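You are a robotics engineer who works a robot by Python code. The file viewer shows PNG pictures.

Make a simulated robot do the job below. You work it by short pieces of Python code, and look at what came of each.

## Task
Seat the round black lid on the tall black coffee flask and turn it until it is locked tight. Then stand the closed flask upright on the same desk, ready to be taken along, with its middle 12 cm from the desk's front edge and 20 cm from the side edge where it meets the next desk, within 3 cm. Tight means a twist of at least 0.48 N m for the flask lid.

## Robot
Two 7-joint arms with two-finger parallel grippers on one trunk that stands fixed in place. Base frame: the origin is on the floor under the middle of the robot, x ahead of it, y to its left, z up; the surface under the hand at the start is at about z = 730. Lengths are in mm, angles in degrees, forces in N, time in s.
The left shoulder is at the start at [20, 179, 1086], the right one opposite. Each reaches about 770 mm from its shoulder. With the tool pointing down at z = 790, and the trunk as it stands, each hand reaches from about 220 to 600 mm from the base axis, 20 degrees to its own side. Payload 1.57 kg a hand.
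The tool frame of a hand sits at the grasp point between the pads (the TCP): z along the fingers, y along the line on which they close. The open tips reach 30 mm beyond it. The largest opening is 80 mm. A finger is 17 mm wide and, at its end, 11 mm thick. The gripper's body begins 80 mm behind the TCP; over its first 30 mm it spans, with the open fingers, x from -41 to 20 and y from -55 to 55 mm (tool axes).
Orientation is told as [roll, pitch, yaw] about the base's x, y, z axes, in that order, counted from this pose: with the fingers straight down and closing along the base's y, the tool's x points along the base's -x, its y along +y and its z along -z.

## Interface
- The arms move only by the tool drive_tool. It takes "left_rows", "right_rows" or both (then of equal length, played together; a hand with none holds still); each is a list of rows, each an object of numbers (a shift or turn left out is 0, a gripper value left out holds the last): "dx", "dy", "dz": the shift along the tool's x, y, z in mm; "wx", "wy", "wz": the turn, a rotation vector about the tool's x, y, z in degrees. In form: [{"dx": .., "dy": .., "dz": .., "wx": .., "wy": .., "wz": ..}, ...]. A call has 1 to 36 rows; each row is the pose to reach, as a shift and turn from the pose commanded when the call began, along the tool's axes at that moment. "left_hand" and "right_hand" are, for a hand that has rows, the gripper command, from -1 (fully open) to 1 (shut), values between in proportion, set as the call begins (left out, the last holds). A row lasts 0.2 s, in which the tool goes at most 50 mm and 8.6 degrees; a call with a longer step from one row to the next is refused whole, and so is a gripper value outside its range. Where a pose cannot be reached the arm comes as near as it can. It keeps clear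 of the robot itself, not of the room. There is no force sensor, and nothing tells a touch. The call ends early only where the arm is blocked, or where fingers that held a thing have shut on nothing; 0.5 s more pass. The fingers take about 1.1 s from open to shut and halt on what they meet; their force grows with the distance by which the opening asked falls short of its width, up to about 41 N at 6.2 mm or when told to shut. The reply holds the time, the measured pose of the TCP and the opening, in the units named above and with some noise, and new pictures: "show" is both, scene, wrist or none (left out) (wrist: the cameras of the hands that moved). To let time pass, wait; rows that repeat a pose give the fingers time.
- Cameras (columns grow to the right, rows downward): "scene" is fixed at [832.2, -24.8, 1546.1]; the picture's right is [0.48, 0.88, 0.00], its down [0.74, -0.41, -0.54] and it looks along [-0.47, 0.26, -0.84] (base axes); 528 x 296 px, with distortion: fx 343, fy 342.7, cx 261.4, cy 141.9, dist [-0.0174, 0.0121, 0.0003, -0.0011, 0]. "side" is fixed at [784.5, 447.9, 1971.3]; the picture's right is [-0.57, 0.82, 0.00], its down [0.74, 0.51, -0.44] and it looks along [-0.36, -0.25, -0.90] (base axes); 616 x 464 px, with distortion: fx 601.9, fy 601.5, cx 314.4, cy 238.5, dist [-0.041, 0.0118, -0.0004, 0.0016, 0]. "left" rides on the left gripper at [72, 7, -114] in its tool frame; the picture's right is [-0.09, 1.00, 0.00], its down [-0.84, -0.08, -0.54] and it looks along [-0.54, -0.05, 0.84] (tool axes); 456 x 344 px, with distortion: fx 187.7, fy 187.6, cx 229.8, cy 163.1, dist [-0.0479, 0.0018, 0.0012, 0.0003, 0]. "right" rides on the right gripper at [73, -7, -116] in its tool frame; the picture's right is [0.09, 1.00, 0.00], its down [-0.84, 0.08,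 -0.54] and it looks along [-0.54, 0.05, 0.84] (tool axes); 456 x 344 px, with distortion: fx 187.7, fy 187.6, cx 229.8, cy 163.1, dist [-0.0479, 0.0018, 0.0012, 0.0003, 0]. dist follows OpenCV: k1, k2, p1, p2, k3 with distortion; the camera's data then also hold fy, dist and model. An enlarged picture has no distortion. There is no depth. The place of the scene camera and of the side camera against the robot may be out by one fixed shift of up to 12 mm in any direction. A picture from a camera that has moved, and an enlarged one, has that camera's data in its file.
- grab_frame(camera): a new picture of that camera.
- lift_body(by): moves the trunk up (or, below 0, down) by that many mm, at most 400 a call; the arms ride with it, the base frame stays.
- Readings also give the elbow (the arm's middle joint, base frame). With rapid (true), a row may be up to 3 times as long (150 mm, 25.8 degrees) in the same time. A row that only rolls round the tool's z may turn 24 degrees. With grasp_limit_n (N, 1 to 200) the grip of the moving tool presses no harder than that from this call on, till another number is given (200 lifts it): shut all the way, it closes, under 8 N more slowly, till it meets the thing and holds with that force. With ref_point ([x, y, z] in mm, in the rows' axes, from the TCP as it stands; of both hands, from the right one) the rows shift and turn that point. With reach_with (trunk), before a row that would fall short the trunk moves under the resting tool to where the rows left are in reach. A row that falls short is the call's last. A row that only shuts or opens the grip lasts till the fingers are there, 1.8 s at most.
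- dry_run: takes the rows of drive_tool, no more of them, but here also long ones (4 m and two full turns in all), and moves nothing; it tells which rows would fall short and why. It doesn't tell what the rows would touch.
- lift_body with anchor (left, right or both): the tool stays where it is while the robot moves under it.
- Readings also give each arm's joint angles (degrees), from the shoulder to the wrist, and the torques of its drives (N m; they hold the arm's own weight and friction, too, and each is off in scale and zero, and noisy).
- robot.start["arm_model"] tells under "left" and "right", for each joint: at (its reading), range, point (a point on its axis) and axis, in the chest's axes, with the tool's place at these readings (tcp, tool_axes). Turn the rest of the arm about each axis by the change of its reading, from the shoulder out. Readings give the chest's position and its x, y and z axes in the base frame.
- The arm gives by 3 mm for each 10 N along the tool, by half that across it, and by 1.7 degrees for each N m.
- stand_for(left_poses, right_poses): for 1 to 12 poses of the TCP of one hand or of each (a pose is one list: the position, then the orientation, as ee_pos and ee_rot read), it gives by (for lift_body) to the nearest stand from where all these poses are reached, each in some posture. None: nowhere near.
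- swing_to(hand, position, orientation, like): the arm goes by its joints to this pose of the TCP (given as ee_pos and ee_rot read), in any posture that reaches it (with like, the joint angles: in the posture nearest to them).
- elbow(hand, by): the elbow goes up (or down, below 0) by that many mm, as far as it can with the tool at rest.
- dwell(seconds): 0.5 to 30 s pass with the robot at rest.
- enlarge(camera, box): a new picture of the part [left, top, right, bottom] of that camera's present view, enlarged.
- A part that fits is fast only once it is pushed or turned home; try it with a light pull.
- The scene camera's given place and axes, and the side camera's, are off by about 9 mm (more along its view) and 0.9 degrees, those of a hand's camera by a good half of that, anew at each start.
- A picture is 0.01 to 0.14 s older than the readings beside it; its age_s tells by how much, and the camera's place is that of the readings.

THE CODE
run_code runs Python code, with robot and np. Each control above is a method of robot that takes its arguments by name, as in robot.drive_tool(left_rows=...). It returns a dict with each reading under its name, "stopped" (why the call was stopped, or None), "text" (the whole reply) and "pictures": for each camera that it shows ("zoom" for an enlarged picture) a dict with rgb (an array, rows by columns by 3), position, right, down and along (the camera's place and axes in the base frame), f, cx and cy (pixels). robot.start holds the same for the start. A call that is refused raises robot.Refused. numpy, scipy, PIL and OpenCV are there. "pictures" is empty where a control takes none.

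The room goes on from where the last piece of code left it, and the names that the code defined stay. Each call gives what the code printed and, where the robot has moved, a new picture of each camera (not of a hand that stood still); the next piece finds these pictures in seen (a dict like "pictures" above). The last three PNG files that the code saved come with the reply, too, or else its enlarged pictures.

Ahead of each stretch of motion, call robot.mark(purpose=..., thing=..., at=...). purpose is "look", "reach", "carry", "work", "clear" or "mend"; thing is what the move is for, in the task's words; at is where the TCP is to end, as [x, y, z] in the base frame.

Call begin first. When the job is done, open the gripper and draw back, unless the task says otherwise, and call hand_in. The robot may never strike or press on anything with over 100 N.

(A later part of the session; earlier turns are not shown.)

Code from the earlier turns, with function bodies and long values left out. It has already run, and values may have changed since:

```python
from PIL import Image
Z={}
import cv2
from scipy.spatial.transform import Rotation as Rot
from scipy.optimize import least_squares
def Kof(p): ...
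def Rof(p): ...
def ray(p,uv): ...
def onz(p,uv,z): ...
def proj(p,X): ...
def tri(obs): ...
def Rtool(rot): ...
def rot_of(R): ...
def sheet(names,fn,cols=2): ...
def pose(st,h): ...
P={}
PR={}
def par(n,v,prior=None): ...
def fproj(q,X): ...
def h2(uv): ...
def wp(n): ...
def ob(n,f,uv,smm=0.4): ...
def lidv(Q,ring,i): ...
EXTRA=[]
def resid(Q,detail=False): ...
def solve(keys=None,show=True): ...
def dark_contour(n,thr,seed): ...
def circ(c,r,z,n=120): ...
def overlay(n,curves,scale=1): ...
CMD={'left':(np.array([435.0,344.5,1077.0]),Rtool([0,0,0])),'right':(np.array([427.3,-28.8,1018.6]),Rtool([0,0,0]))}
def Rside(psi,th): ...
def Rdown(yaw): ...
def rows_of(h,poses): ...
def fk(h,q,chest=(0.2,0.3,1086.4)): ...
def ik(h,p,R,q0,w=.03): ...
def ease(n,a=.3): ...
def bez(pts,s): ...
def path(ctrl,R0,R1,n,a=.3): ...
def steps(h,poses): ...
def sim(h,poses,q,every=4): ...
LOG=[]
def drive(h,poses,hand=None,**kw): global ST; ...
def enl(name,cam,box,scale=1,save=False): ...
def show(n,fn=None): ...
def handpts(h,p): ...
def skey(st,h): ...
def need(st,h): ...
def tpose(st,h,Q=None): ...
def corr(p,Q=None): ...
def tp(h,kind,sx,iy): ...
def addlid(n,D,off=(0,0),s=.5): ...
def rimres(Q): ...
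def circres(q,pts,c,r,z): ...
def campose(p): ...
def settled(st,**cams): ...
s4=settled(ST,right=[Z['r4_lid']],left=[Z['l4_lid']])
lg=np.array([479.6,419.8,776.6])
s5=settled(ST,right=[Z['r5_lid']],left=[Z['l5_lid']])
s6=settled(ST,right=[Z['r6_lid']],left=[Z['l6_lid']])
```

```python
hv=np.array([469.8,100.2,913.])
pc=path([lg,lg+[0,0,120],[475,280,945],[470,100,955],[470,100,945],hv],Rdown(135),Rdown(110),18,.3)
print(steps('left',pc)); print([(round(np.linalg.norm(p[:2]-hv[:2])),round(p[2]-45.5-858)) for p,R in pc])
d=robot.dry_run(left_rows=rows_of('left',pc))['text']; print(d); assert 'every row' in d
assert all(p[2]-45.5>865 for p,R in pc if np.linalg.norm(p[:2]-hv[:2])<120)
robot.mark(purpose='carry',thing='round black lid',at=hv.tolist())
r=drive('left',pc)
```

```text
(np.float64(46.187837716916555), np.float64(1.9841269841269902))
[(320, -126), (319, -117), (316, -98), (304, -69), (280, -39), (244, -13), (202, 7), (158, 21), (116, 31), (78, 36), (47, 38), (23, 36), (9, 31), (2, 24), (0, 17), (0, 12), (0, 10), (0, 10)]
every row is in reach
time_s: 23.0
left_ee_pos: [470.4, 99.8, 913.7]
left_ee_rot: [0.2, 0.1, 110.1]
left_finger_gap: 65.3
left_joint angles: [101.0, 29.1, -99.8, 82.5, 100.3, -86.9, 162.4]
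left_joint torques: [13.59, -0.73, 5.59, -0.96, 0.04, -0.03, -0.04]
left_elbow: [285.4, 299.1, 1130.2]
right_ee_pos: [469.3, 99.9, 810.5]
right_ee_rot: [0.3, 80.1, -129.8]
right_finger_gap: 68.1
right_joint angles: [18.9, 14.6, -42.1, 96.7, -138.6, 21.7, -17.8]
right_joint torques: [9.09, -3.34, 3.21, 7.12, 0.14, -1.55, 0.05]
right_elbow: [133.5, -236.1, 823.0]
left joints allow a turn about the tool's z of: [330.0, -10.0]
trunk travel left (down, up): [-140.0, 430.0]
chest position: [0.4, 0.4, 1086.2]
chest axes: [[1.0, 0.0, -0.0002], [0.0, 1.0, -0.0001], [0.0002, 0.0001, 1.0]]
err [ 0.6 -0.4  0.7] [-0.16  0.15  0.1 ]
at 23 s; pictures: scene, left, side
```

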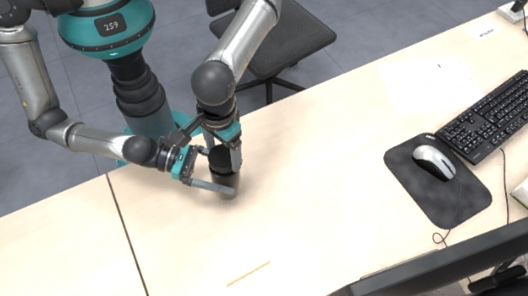

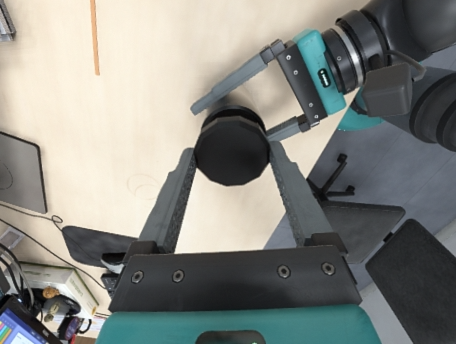

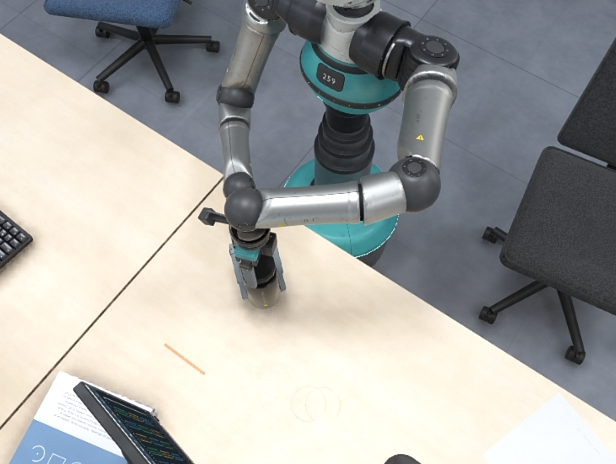

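```python
enl('l7_lid','left',[165,90,305,195]); enl('r7','right',[150,0,340,143]); enl('sc7','scene',[185,130,265,200]); enl('r7_rim','right',[168,52,320,150])
s7=settled(ST,right=[Z['r7']],left=[Z['l7_lid']])
for n in('l7_lid','r7','sc7','r7_rim'): Z[n]['st']=s7
def big(n,g=.7,s=2):
    im=(255*(Z[n]['rgb']/255.)**g).astype(np.uint8); Image.fromarray(cv2.resize(im,None,fx=s,fy=s,interpolation=cv2.INTER_CUBIC)).save(n+'.png')
for n in('l7_lid','r7','sc7'): big(n)
```

```text
right [[469.8328312811651, 99.86959367592281, 809.9650364309576]]
left [[467.98353465189547, 100.10983219856467, 914.3615117786169]]
at 23 s; pictures: l7_lid.png, r7.png, sc7.png
```

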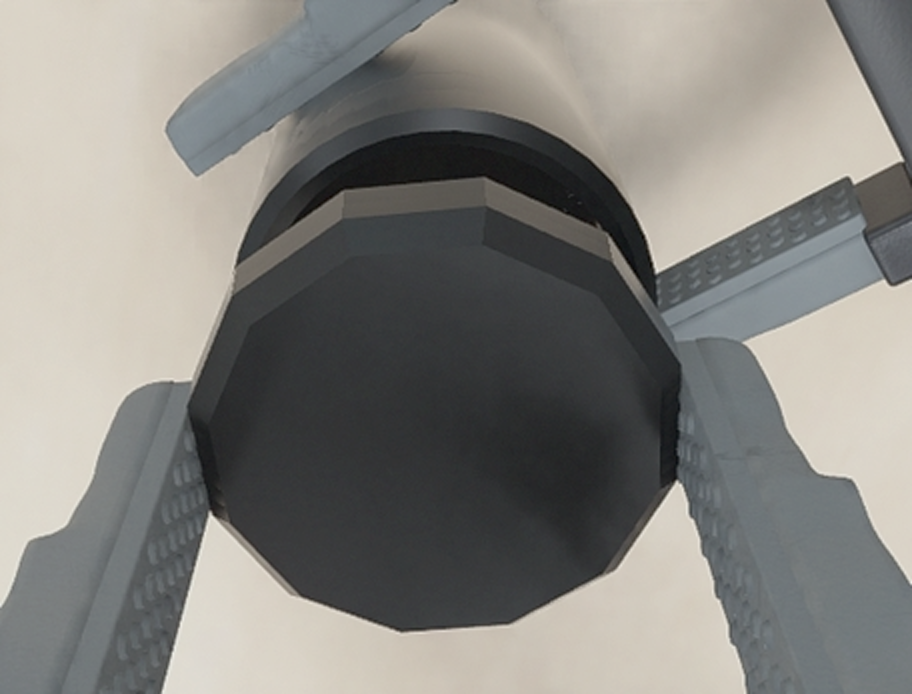

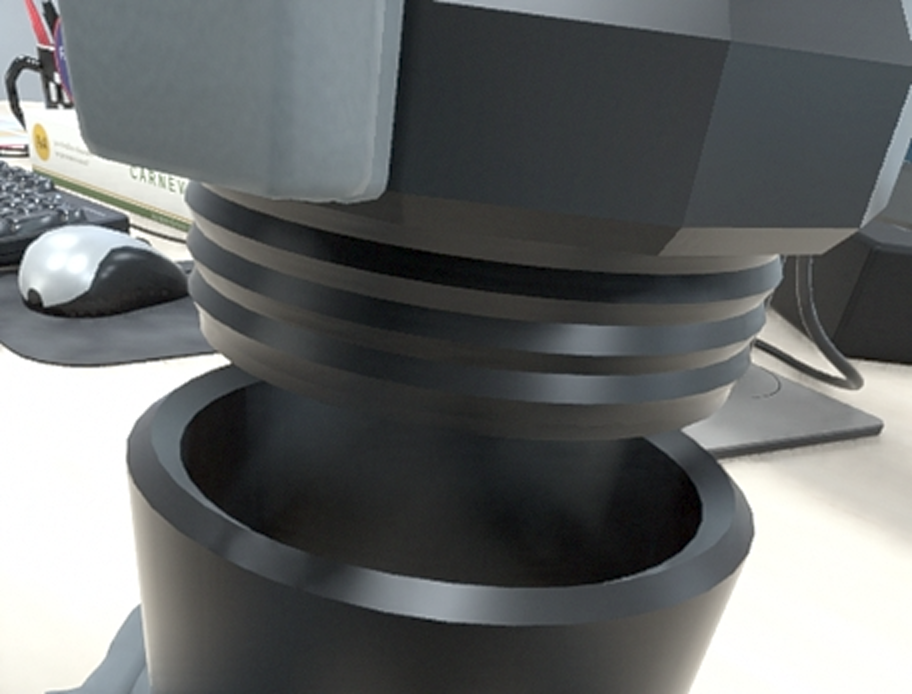

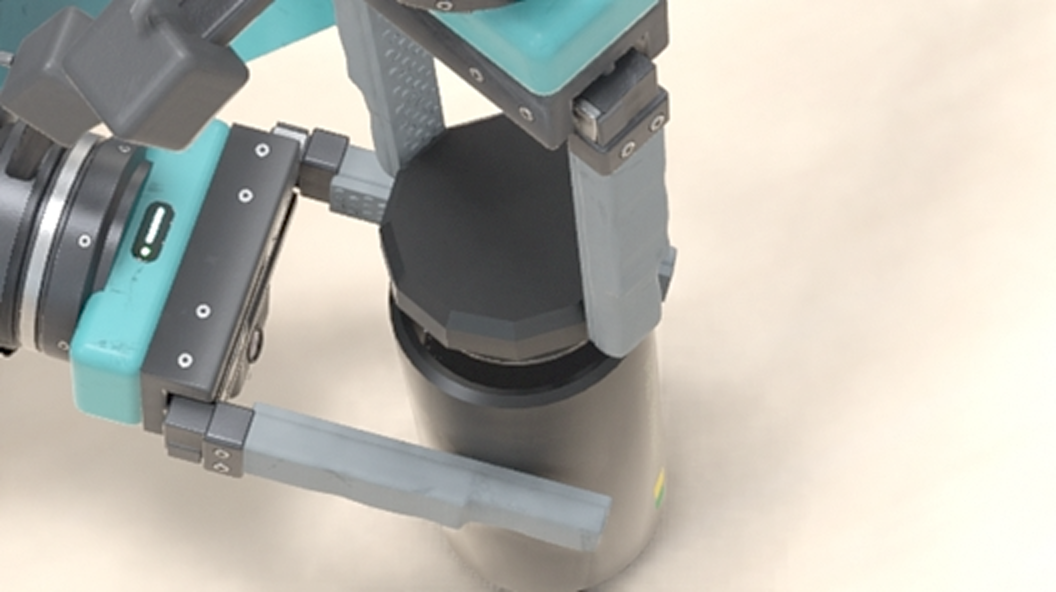

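```python
for h in('left','right'): par(skey(s7,h),np.zeros(6),[1.5,1.5,1.5,.25,.25,.25])
Z['r6_rim']['st']=s7
par('lid7',[469.8,100,883.5,0,0,-25],[5,5,5,1,1,3]); par('lidb',[32.5,-2.0]); par('rim7',[470,100,855.,32,2.3,29,0.])
def lidw(Q,key,ring,i):
    L=Q['lid'];T=Q[key]; a=np.radians(30*np.array(i)+T[5])
    r,z=[(L[3],L[5]-L[7]),(L[4],L[6]-L[7]),(L[4],0),Q['lidb']][ring]
    v=np.stack([r*np.cos(a),r*np.sin(a),z+0*a],-1)
    return T[:3]+Rot.from_rotvec(np.radians([T[3],T[4],0])).apply(v)
def addlidw(n,key,D,off=(0,0),s=.4):
    for ring,uvs in D.items():
        q=corr(Z[n]); X=lidw(P,key,ring,np.arange(12)); pr=fproj(q,X)+off
        if n[0]=='r': pr[np.linalg.norm(X-q['position'],axis=1)>np.linalg.norm(X.mean(0)-q['position'])]=1e5
        for uv in uvs:
            uv=h2(uv); i=int(np.argmin(np.linalg.norm(pr-uv,axis=1)))
            ob(n,(lambda Q,p,ring=ring,i=i:lidw(Q,key,ring,i)),uv,s)
addlidw('l7_lid','lid7',{0:[(351,257),(482,245),(598,295),(662,388),(660,488),(509,624),(402,632),(228,520),(208,427),(249,326)],1:[(342,220),(486,207),(612,261),(681,367),(678,479),(188,408),(232,296)],2:[(345,191),(484,177),(607,232),(237,267)]},(7,4),.35)
addlidw('r7','lid7',{1:[(729,40)],2:[(681,227),(861,228)],3:[(661,253),(826,254)]},(0,0),.2)
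addlidw('sc7','lid7',{0:[(452,310),(513,320),(569,302),(408,275),(388,222),(400,170),(442,131),(503,114)],1:[(448,332),(515,341),(580,321),(380,229)]},(0,0),.7)
RIM7={('r6_rim',0):[(40,300),(58,343),(113,397),(205,441),(290,474),(370,496),(450,508),(545,514),(640,509),(740,492),(805,461),(846,410),(851,380),(44,265)],
('r6_rim',1):[(72,262),(92,316),(150,366),(235,408),(310,434),(390,453),(470,463),(550,466),(640,461),(720,451),(790,418),(823,365),(200,171),(290,157),(380,156),(480,165),(600,195),(700,233),(770,277)],
('r6_rim',2):[(109,290),(135,236),(200,200),(290,184),(390,184),(500,197),(600,221),(700,265),(765,318),(784,362),(760,415)],
('l7_lid',0):[(240,250),(266,201),(310,156),(360,126),(440,108),(520,120),(580,154),(630,207),(652,265)],
('l7_lid',1):[(370,146),(440,131),(520,143),(580,180),(310,184)],
('sc7',0):[(391,310),(405,352),(440,387),(480,403),(520,408),(570,399),(610,375)]}
def rimc(Q,k,key='rim7'):
    r=Q[key]; return [(Q['flask'][3],r[2]),(r[3],r[2]+r[4]),(r[5],r[2]+r[6])][k]
def rim7res(Q):
    return np.concatenate([circres(corr(Z[n],Q),h2(p),Q['rim7'],*rimc(Q,k))/{'r':.2,'l':.4,'s':.6}[n[0]] for (n,k),p in RIM7.items()])
EXTRA[:]=[rimres,rim7res]
for iy,uv in[(2,(185,359)),(1,(203,311)),(-1,(246,196)),(-2,(263,150))]: ob('sc7',tp('right','s',1,iy),h2(uv),.5)
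for iy,uv in[(-1,(476,75)),(-2,(526,114))]: ob('sc7',tp('left','s',1,iy),h2(uv),.5)
solve(show=False);_=resid(P,2)
for k in('lid7','lidb','rim7','lid','flask','zd','tip'):print(k,P[k])
print(tpose(s7,'left')[0],tpose(s7,'right')[0])
for n in('r7','l7_lid'):
    show(overlay(n,[lidw(P,'lid7',k,np.arange(12)) for k in range(4)]+[circ(P['rim7'],*rimc(P,k)) for k in range(3)]+[circ(P['lid7'],26.5,P['lid7'][2]-16.2)],2))
```

```text
rms 0.5344309469023045
l4_lid [201.25 256.25] [0.34 0.67]
l4_lid [128.25 206.25] [0.43 0.62]
r7 [364.25  19.75] [ 0.42 -0.08]
sc7 [284.25 150.75] [1.6  0.52]
sc7 [199.75  84.75] [ 1.61 -0.44]
sc7 [220.75  65.25] [ 2.28 -0.54]
sc7 [251.25  56.75] [ 2.02 -0.37]
lid7 [469.61  99.69 883.71  -0.4   -0.28 -24.52]
lidb [32.87 -1.8 ]
rim7 [468.23  98.88 855.3   31.83   1.78  29.12   0.1 ]
lid [479.35 419.24   0.    30.96  34.5  759.63 755.85 746.67]
flask [615.52 133.61 855.58  34.56]
zd [730.72]
tip [ 8.26 40.81 29.74]
[469.34 100.5  912.92] [469.27  99.81 810.5 ]
at 23 s; pictures: ov_r7.png, ov_l7_lid.png
```

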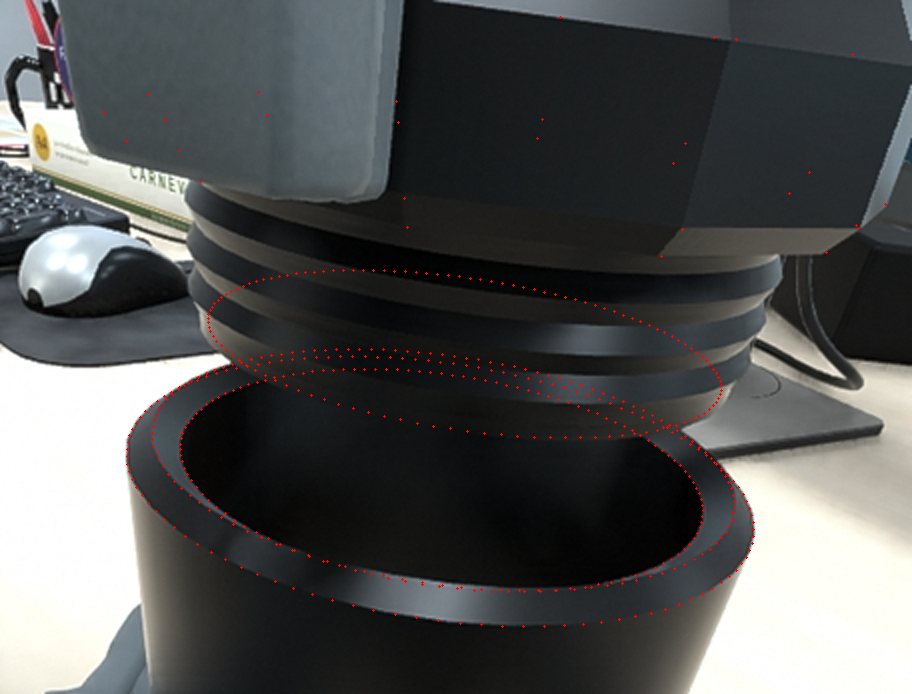

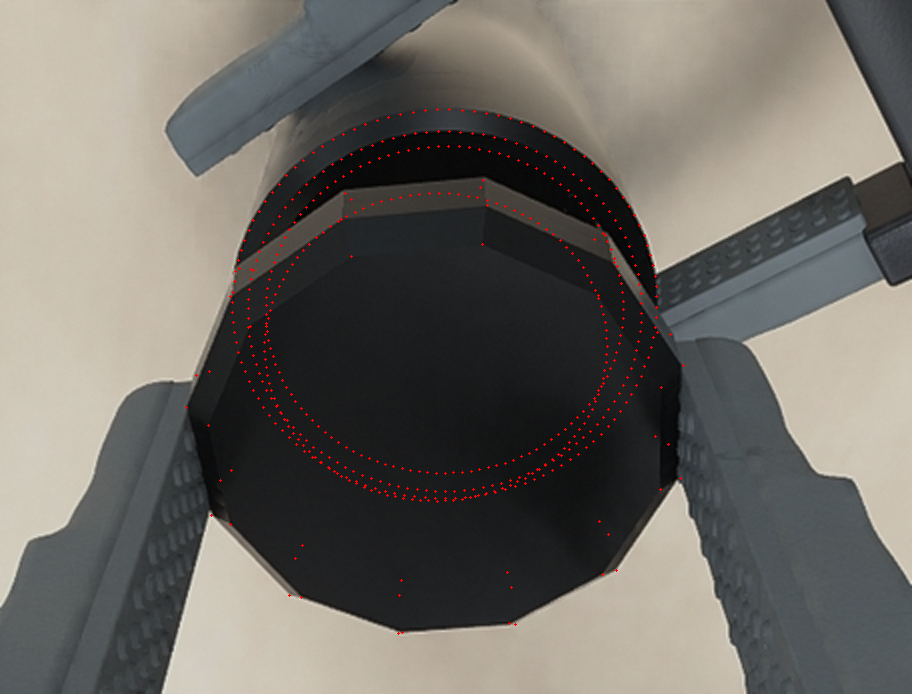

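```python
cx=np.array([468.6,99.4])
seat=np.r_[cx,891.]
robot.mark(purpose='carry',thing='round black lid',at=seat.tolist())
r=drive('left',path([hv,np.r_[cx,908],np.r_[cx,902],seat],Rdown(110),Rdown(110),8,.4))
```

```text
time_s: 24.9
left_ee_pos: [468.9, 98.9, 890.0]
left_ee_rot: [0.3, 0.0, 110.1]
left_finger_gap: 65.3
left_joint angles: [98.6, 29.2, -100.5, 83.1, 98.5, -84.7, 162.9]
left_joint torques: [14.17, -0.07, 6.2, -0.8, 0.04, -0.04, -0.04]
left_elbow: [283.8, 297.3, 1120.2]
right_ee_pos: [469.6, 99.8, 810.9]
right_ee_rot: [0.2, 80.1, -130.0]
right_finger_gap: 68.1
right_joint angles: [18.9, 14.6, -42.0, 96.8, -138.6, 21.8, -17.8]
right_joint torques: [9.08, -3.31, 2.7, 6.78, 0.06, -1.36, 0.06]
right_elbow: [133.5, -236.1, 823.0]
left joints allow a turn about the tool's z of: [330.0, -10.0]
trunk travel left (down, up): [-140.0, 430.0]
chest position: [0.5, 0.4, 1086.2]
chest axes: [[1.0, 0.0, -0.0003], [0.0, 1.0, -0.0001], [0.0003, 0.0001, 1.0]]
err [ 0.3 -0.5 -1. ] [-0.1   0.28  0.1 ]
at 25 s; pictures: scene, left, side
```

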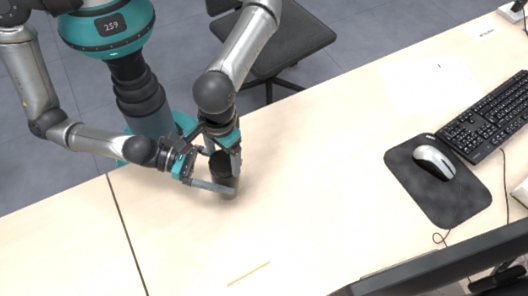

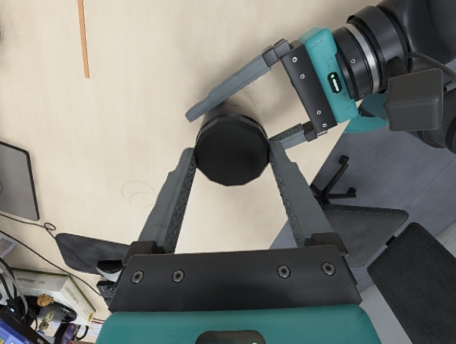

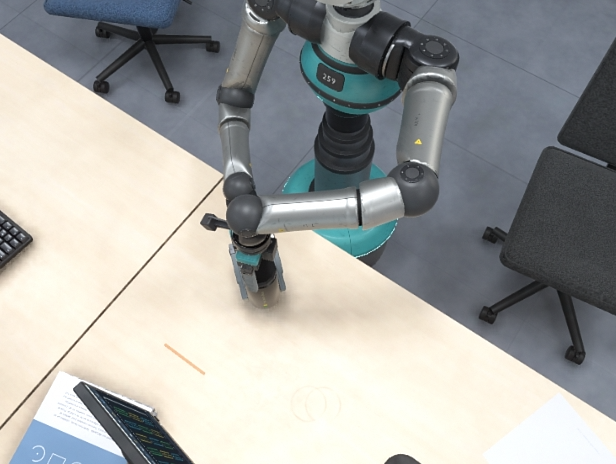

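```python
def wrench(h,r,ref):
    p,R,pts,ax=fk(h,r[h+'_joint angles']); J=np.c_[np.cross(ax,(p-pts)/1000),ax]
    dt=np.array(r[h+'_joint torques'])-ref[h+'_joint torques']; return dt,np.linalg.lstsq(J[:,:3],dt,rcond=None)[0]
print(wrench('left',LOG[-1],LOG[-2]),wrench('right',LOG[-1],LOG[-2]))
enl('l8_lid','left',[165,90,305,195]); enl('r8','right',[150,0,340,143]); big('r8'); big('l8_lid')
print(campose(Z['l8_lid'])[0],campose(Z['r8'])[0])
```

```text
(array([ 0.58,  0.66,  0.61,  0.16,  0.  , -0.01,  0.  ]), array([-0.76,  0.87,  2.02])) (array([-0.01,  0.03, -0.51, -0.34, -0.08,  0.19,  0.01]), array([ 0.81,  1.14, -0.96]))
[467.27 101.48 892.06] [470.12  99.9  810.28]
at 25 s; pictures: r8.png, l8_lid.png
```

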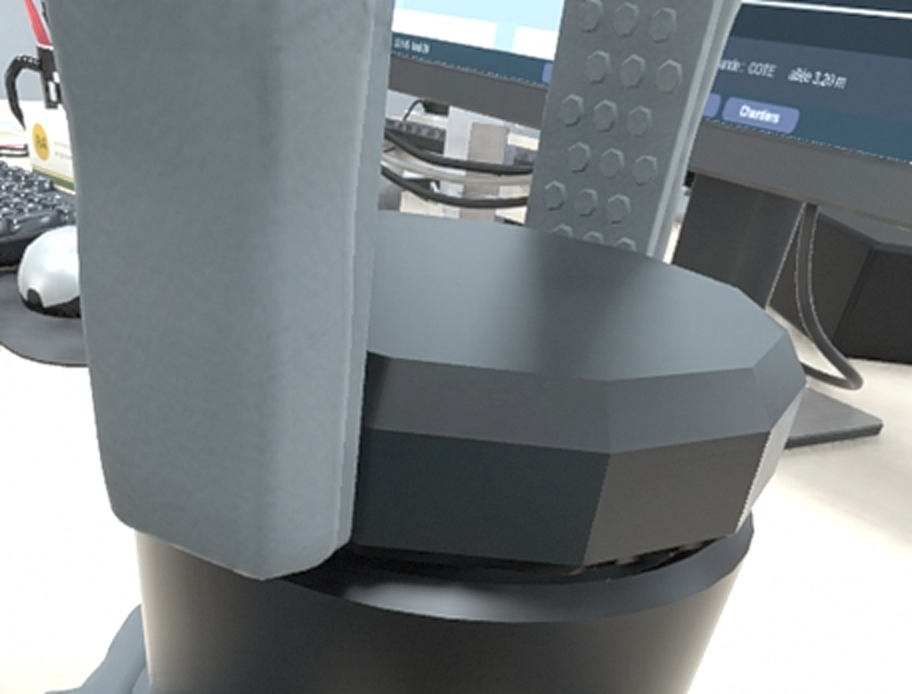

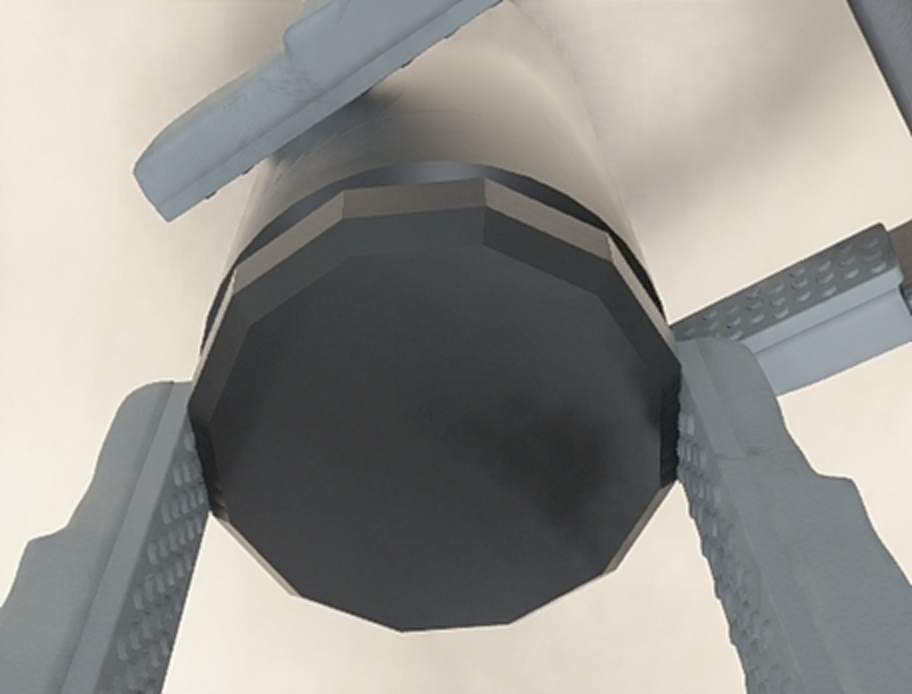

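```python
qR=corr(Z['r7'])
def fitlid(D,ph0,z0=861):
    T0=np.array([*P['rim7'][:2],z0,0,0,ph0]); ass=[]
    for ring,uvs in D.items():
        X=lidw({**P,'t':T0},'t',ring,np.arange(12)); pr=fproj(qR,X)
        if ring>0: pr[np.linalg.norm(X-qR['position'],axis=1)>np.linalg.norm(X.mean(0)-qR['position'])+5]=1e5
        for uv in uvs: ass.append((ring,int(np.argmin(np.linalg.norm(pr-h2(uv),axis=1))),h2(uv)))
    f=lambda T:np.concatenate([fproj(qR,lidw({**P,'t':T},'t',ring,i))[0]-uv for ring,i,uv in ass])
    r=least_squares(f,T0); T=r.x
    print('off',T[:2]-P['rim7'][:2],'gap',T[2]+P['lidb'][1]-P['rim7'][2]-P['rim7'][4],'tilt',T[3:5],'phase',T[5],'rms',r.fun.std())
fitlid({0:[(608,380),(753,367),(788,329),(738,288),(393,358)],1:[(609,452),(769,432),(806,385)],2:[(583,566),(737,532)]},-24.5)
def turn(y0,y1,z0,z1,n,a=.3):
    return [(np.r_[cx,z0+(z1-z0)*s],Rdown(y0+(y1-y0)*s)) for s in ease(n,a)]
pt=turn(110,-68,891,889.2,12); print(steps('left',pt))
robot.mark(purpose='work',thing='round black lid',at=pt[-1][0].tolist())
r=drive('left',pt)
enl('r9','right',[150,0,340,143]); big('r9')
```

```text
off [0.54 0.56] gap 1.4856952532550787 tilt [-0.32  0.26] phase -24.60215604656723 rms 1.256895823743723
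(np.float64(0.21428571428577925), np.float64(21.19047619047622))
time_s: 27.5
left_ee_pos: [469.6, 99.5, 888.5]
left_ee_rot: [-0.1, -0.1, -67.7]
left_finger_gap: 65.3
left_joint angles: [94.1, 29.6, -94.3, 83.1, 93.9, -88.2, -14.4]
left_joint torques: [14.95, -0.1, 6.73, -0.25, -0.34, -0.15, -0.12]
left_elbow: [287.2, 297.2, 1103.8]
right_ee_pos: [470.8, 101.7, 811.2]
right_ee_rot: [-0.2, 80.0, -130.6]
right_finger_gap: 68.1
right_joint angles: [18.8, 14.4, -41.9, 96.6, -138.8, 21.9, -17.7]
right_joint torques: [8.1, -3.22, 2.62, 6.16, 0.02, -0.94, 0.02]
right_elbow: [131.3, -234.1, 822.9]
left joints allow a turn about the tool's z of: [150.0, -190.0]
trunk travel left (down, up): [-140.0, 430.0]
chest position: [0.7, -0.6, 1088.1]
chest axes: [[1.0, 0.0, -0.0003], [0.0, 1.0, 0.0], [0.0003, 0.0, 1.0]]
err [ 1.   0.1 -0.7] [-0.13  0.05  0.3 ]
at 27 s; pictures: scene, left, side, r9.png
```

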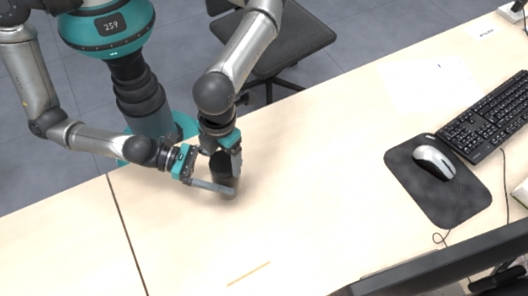

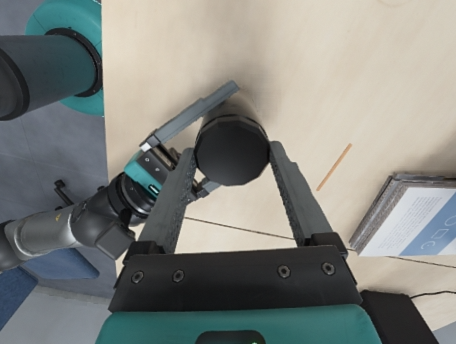

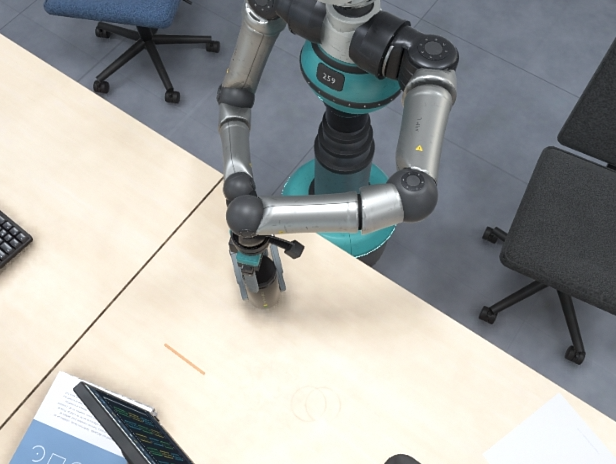

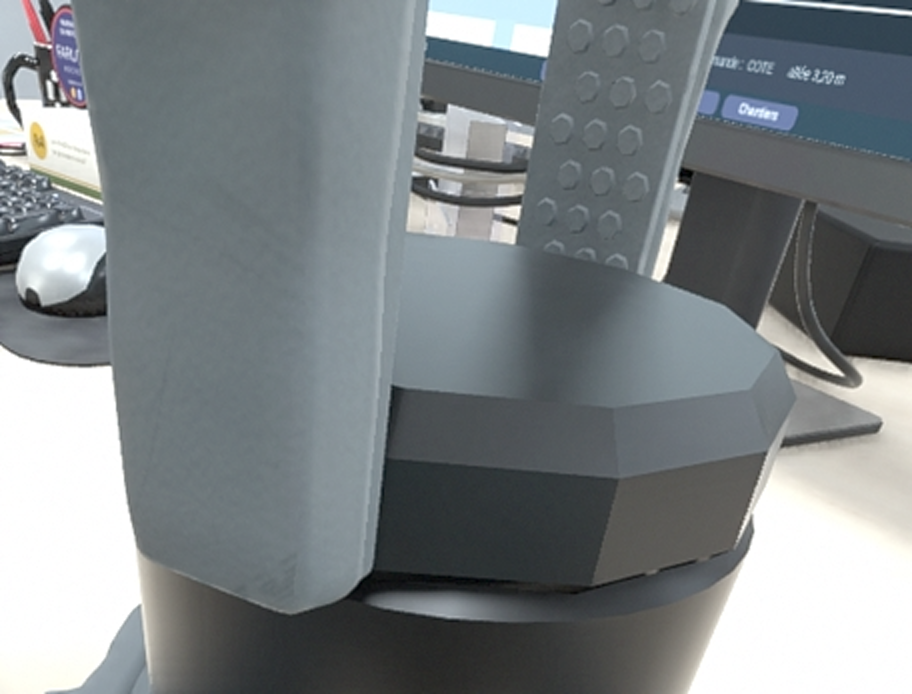

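```python
fitlid({0:[(613,408),(752,389),(778,349),(728,309),(400,386)],1:[(618,479),(764,454),(795,402)],2:[(593,587),(735,552)]},-22.5,859)
print(wrench('left',LOG[-1],LOG[-3]),wrench('right',LOG[-1],LOG[-3]))
enl('r9b','right',[225,80,320,140]); big('r9b',.5)
enl('sd9','side',[225,245,305,315]); big('sd9',1,1)
enl('l9_lid','left',[165,90,305,195]); big('l9_lid')
```

```text
off [-0.27  0.04] gap -0.3856702135835184 tilt [-0.57  0.67] phase -22.52187257894676 rms 1.5152489021868316
(array([ 1.36,  0.63,  1.14,  0.71, -0.38, -0.12, -0.08]), array([-1.48,  0.92,  4.05])) (array([-0.99,  0.12, -0.59, -0.96, -0.12,  0.61, -0.03]), array([ 0.73,  1.32, -2.52]))
at 27 s; pictures: r9b.png, sd9.png, l9_lid.png
```

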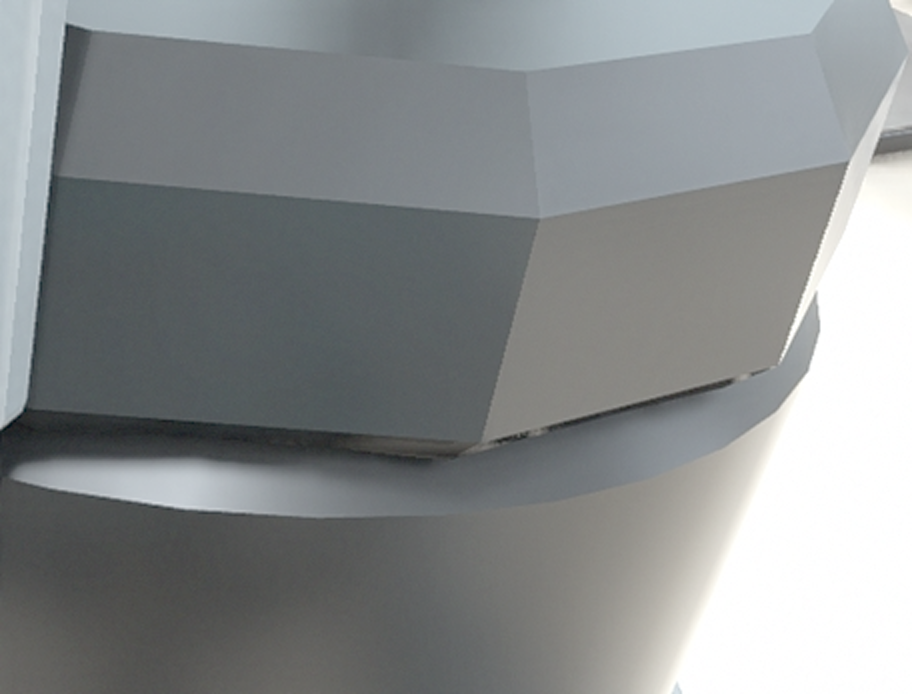

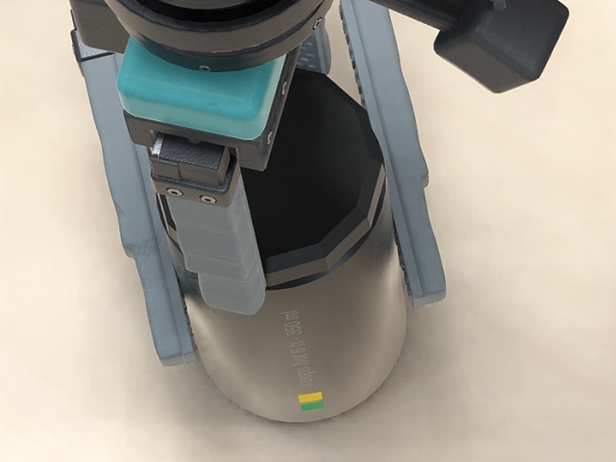

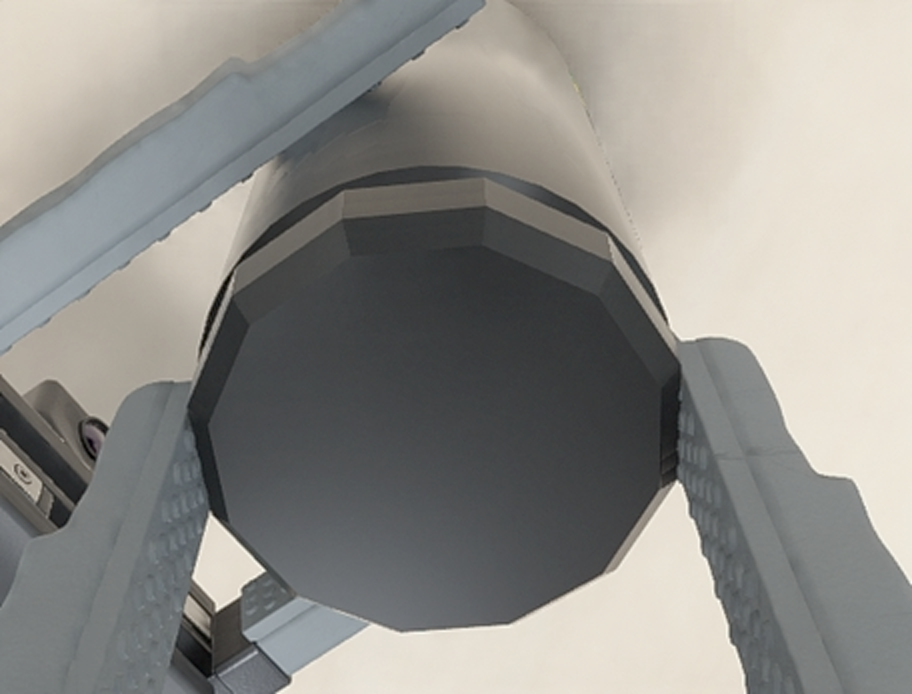

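```python
import io,contextlib
def qdrive(*a,**k):
    with contextlib.redirect_stdout(io.StringIO()): return drive(*a,**k)
yaw=-68.; zc=889.2-.8
def step(d):
    global yaw,zc
    yaw-=d; zc-=d*3.5/360
    r=qdrive('left',[(np.r_[cx,zc],Rdown(yaw))])
    print(r['time_s'],'cmd',yaw,round(zc,1),r['left_ee_pos'],r['left_ee_rot'],'q7',r['left_joint angles'][6],r['left_joint torques'],r['left_finger_gap'],'| R',r['right_ee_pos'],r['right_joint torques'],r['stopped'])
    return r
robot.mark(purpose='work',thing='round black lid',at=[*cx.tolist(),887.5])
for i in range(9):
    r=step(15)
    if r['stopped'] or abs(r['left_joint torques'][6])>.28: break
enl('r10','right',[150,0,340,143]); big('r10')
```

```text
28.0 cmd -83.0 888.3 [469.4, 99.4, 888.0] [-0.1, -0.2, -82.8] q7 -29.5 [13.82, 0.53, 6.23, -0.13, -0.21, 0.14, -0.15] 65.3 | R [470.7, 101.6, 810.9] [8.2, -3.0, 2.36, 6.64, 0.21, -1.36, -0.07] None
28.6 cmd -98.0 888.1 [469.1, 99.7, 888.1] [0.1, -0.2, -97.8] q7 -44.3 [13.83, 0.77, 6.01, -0.26, -0.13, -0.31, -0.04] 65.3 | R [470.4, 101.8, 810.9] [8.35, -3.36, 3.28, 6.77, 0.11, -1.21, 0.07] None
29.2 cmd -113.0 888.0 [469.1, 99.7, 888.0] [0.0, -0.2, -112.7] q7 -59.2 [13.64, -0.15, 5.68, 0.12, -0.29, -0.17, -0.12] 65.3 | R [470.4, 101.8, 810.9] [8.91, -3.16, 3.09, 6.62, 0.08, -1.36, 0.02] None
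29.8 cmd -128.0 887.8 [469.3, 99.6, 888.0] [0.1, -0.2, -128.2] q7 -74.8 [14.09, 0.77, 6.32, -0.11, -0.16, -0.18, -0.13] 65.3 | R [470.7, 101.6, 811.1] [8.04, -3.46, 3.28, 6.82, 0.0, -1.21, 0.07] None
30.3 cmd -143.0 887.7 [469.4, 99.4, 887.7] [0.1, 0.0, -142.3] q7 -88.7 [15.43, -0.55, 6.4, -0.14, -0.31, -0.22, -0.5] 65.3 | R [471.0, 101.6, 811.0] [8.07, -3.39, 2.65, 7.06, 0.07, -1.01, -0.01] None
at 30 s; pictures: scene, left, side, r10.png
```

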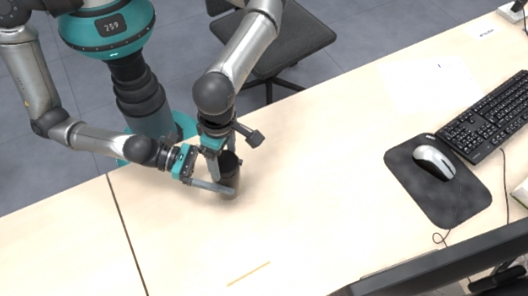

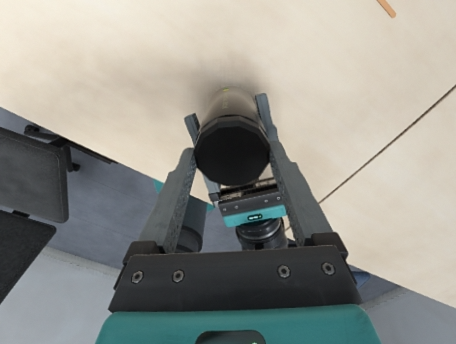

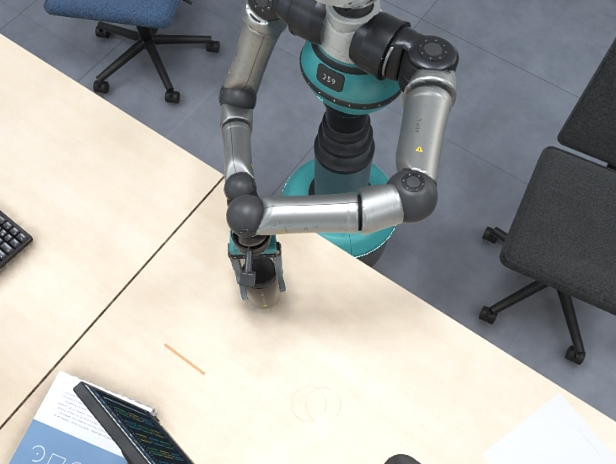

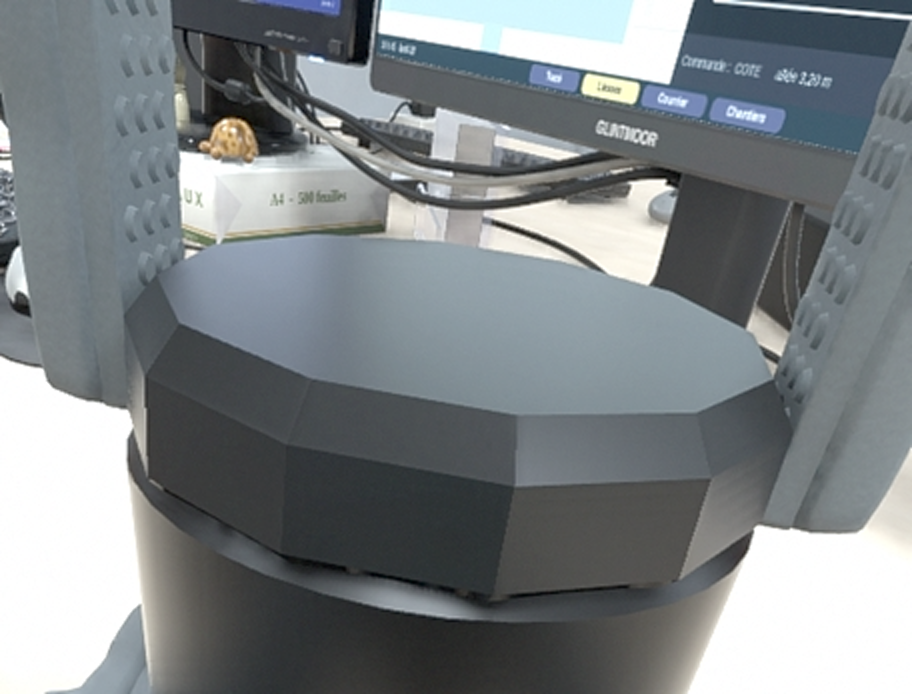

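```python
enl('sd10','side',[225,245,305,315]); enl('l10','left',[165,75,305,195])
robot.mark(purpose='work',thing='round black lid',at=[*cx.tolist(),887.6])
for i in range(3):
    r=step(5)
    if r['stopped'] or abs(r['left_joint torques'][6])>.78: break
enl('r11','right',[150,0,340,143]); enl('sd11','side',[225,245,305,315]); enl('l11','left',[165,75,305,195])
sheet(['sd10','sd11','l10','l11','r10','r11'],'s1.png')
```

```text
30.9 cmd -148.0 887.6 [469.1, 98.1, 887.1] [0.3, -0.2, -147.2] q7 -93.8 [14.78, -0.33, 6.73, 0.0, -0.22, -0.23, -0.68] 65.3 | R [471.3, 101.2, 810.9] [7.54, -3.18, 2.39, 6.74, 0.09, -0.84, -0.02] None
31.3 cmd -153.0 887.6 [468.7, 98.3, 887.1] [0.3, -0.2, -151.5] q7 -98.0 [14.85, 0.08, 6.34, 0.41, -0.15, -0.53, -0.83] 65.3 | R [471.0, 101.3, 810.9] [7.46, -2.63, 2.85, 6.02, 0.02, -0.71, 0.02] None
at 31 s; pictures: scene, left, side, s1.png
```

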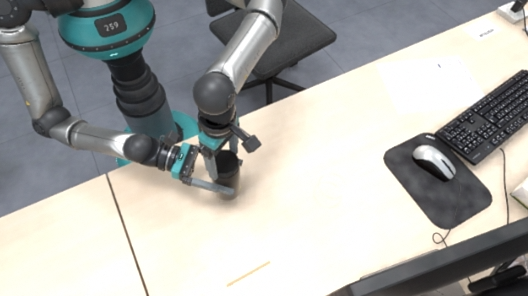

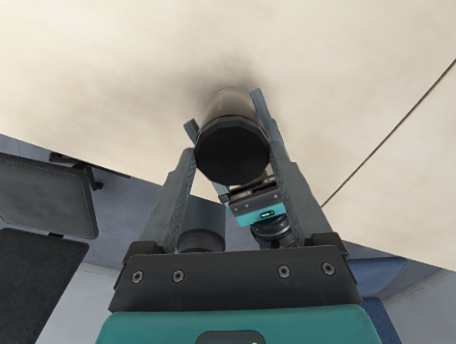

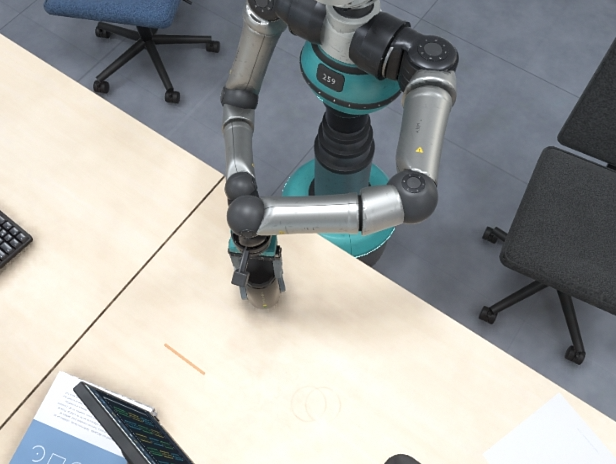

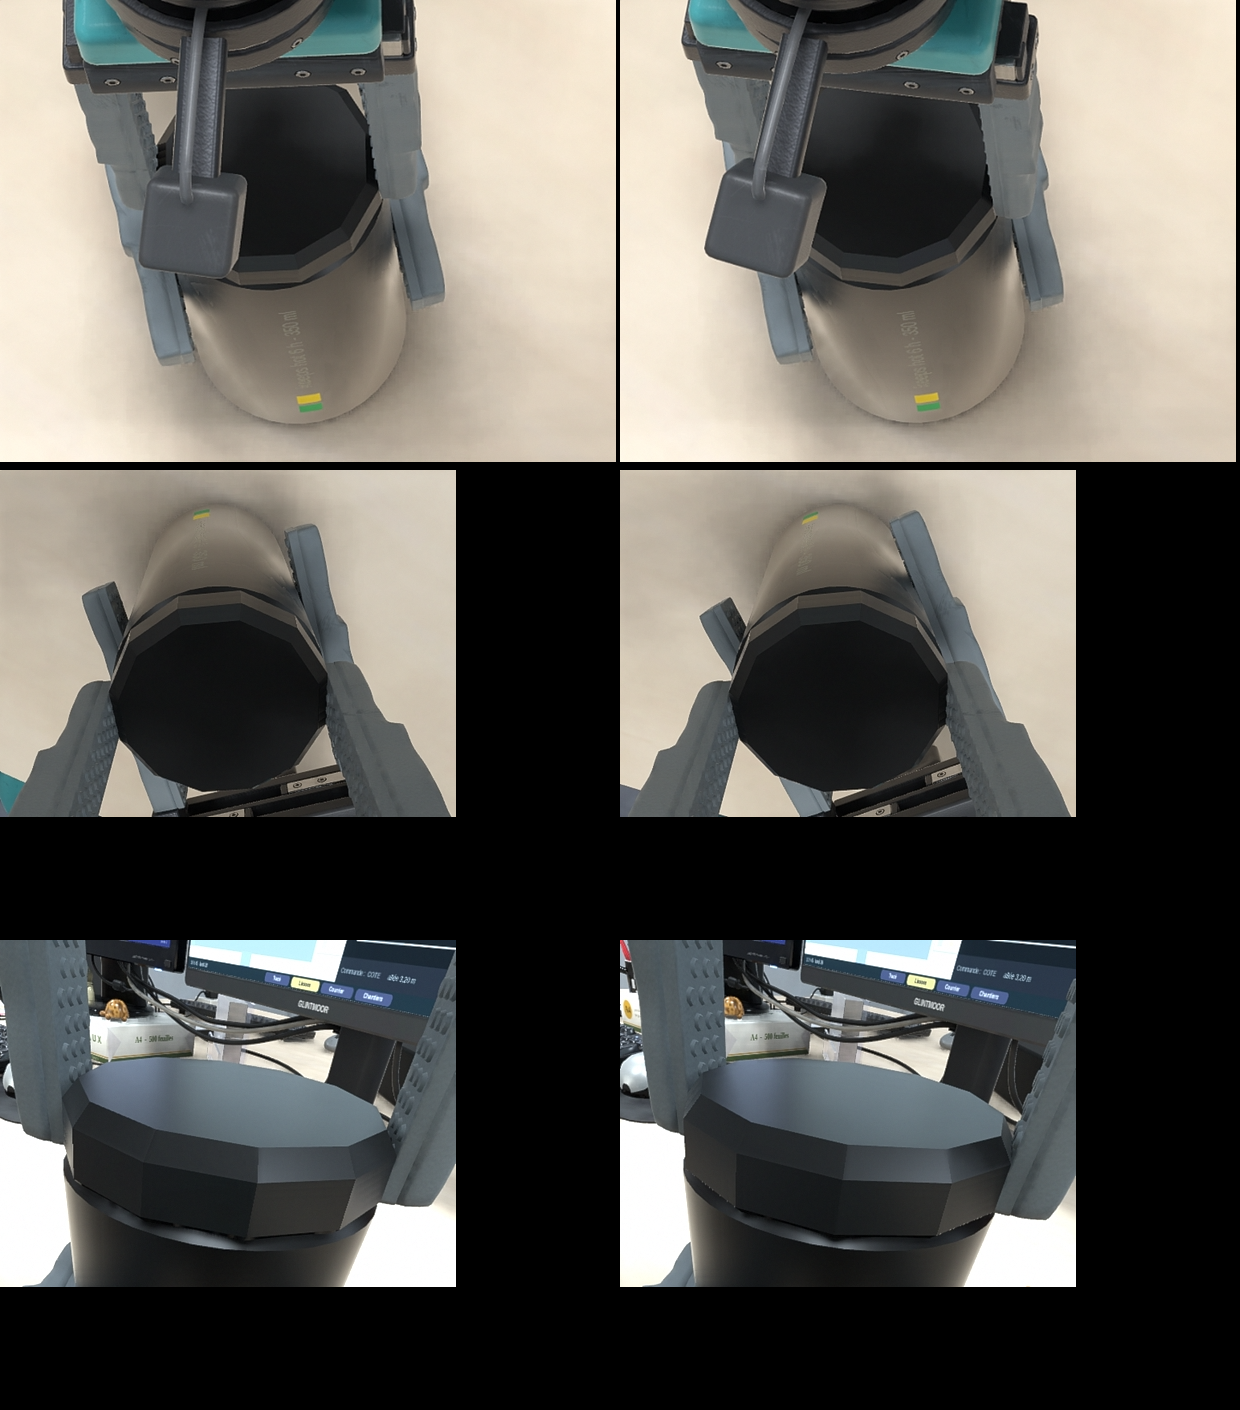

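```python
p0,R0=CMD['left']; away=np.array([450,260,1000.])
pa=path([p0,p0+[0,0,70],p0+[0,10,110],away],R0,R0,10,.4)
d=robot.dry_run(left_rows=rows_of('left',pa))['text']; print(d,steps('left',pa)); assert 'every row' in d
robot.mark(purpose='clear',thing='round black lid',at=away.tolist())
r=qdrive('left',[(p0,R0)],hand=-1); print(r['left_finger_gap'],r['left_joint torques']); assert r['left_finger_gap']>77
r=drive('left',pa)
enl('r12','right',[150,0,340,143]); enl('sd12','side',[195,160,335,320]); enl('sc12','scene',[90,100,290,215])
sheet(['r11','r12','sd12','sc12'],'s1.png')
```

```text
every row is in reach (np.float64(43.211230809449226), np.float64(0.0))
80.3 [13.14, -0.55, 5.71, -0.18, -0.01, -0.06, -0.06]
time_s: 34.4
left_ee_pos: [450.5, 261.6, 999.7]
left_ee_rot: [0.1, 0.2, -153.0]
left_finger_gap: 80.3
left_joint angles: [105.4, 50.3, -89.0, 84.0, 98.4, -103.6, -118.2]
left_joint torques: [11.87, -1.98, 5.37, -0.45, -0.1, -0.11, -0.06]
left_elbow: [220.7, 384.9, 1144.0]
right_ee_pos: [468.9, 100.4, 809.9]
right_ee_rot: [0.0, 80.1, -129.9]
right_finger_gap: 68.1
right_joint angles: [18.9, 14.6, -42.2, 96.6, -138.4, 21.5, -17.9]
right_joint torques: [8.98, -4.03, 3.39, 7.28, 0.12, -1.58, 0.07]
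right_elbow: [134.0, -232.3, 823.0]
left joints allow a turn about the tool's z of: [50.0, -290.0]
trunk travel left (down, up): [-140.0, 430.0]
chest position: [-0.0, 0.8, 1086.8]
chest axes: [[1.0, 0.0, -0.0003], [0.0, 1.0, 0.0], [0.0003, 0.0, 1.0]]
err [ 0.5  1.6 -0.3] [ 0.   -0.22 -0.  ]
at 34 s; pictures: scene, left, side, s1.png
```

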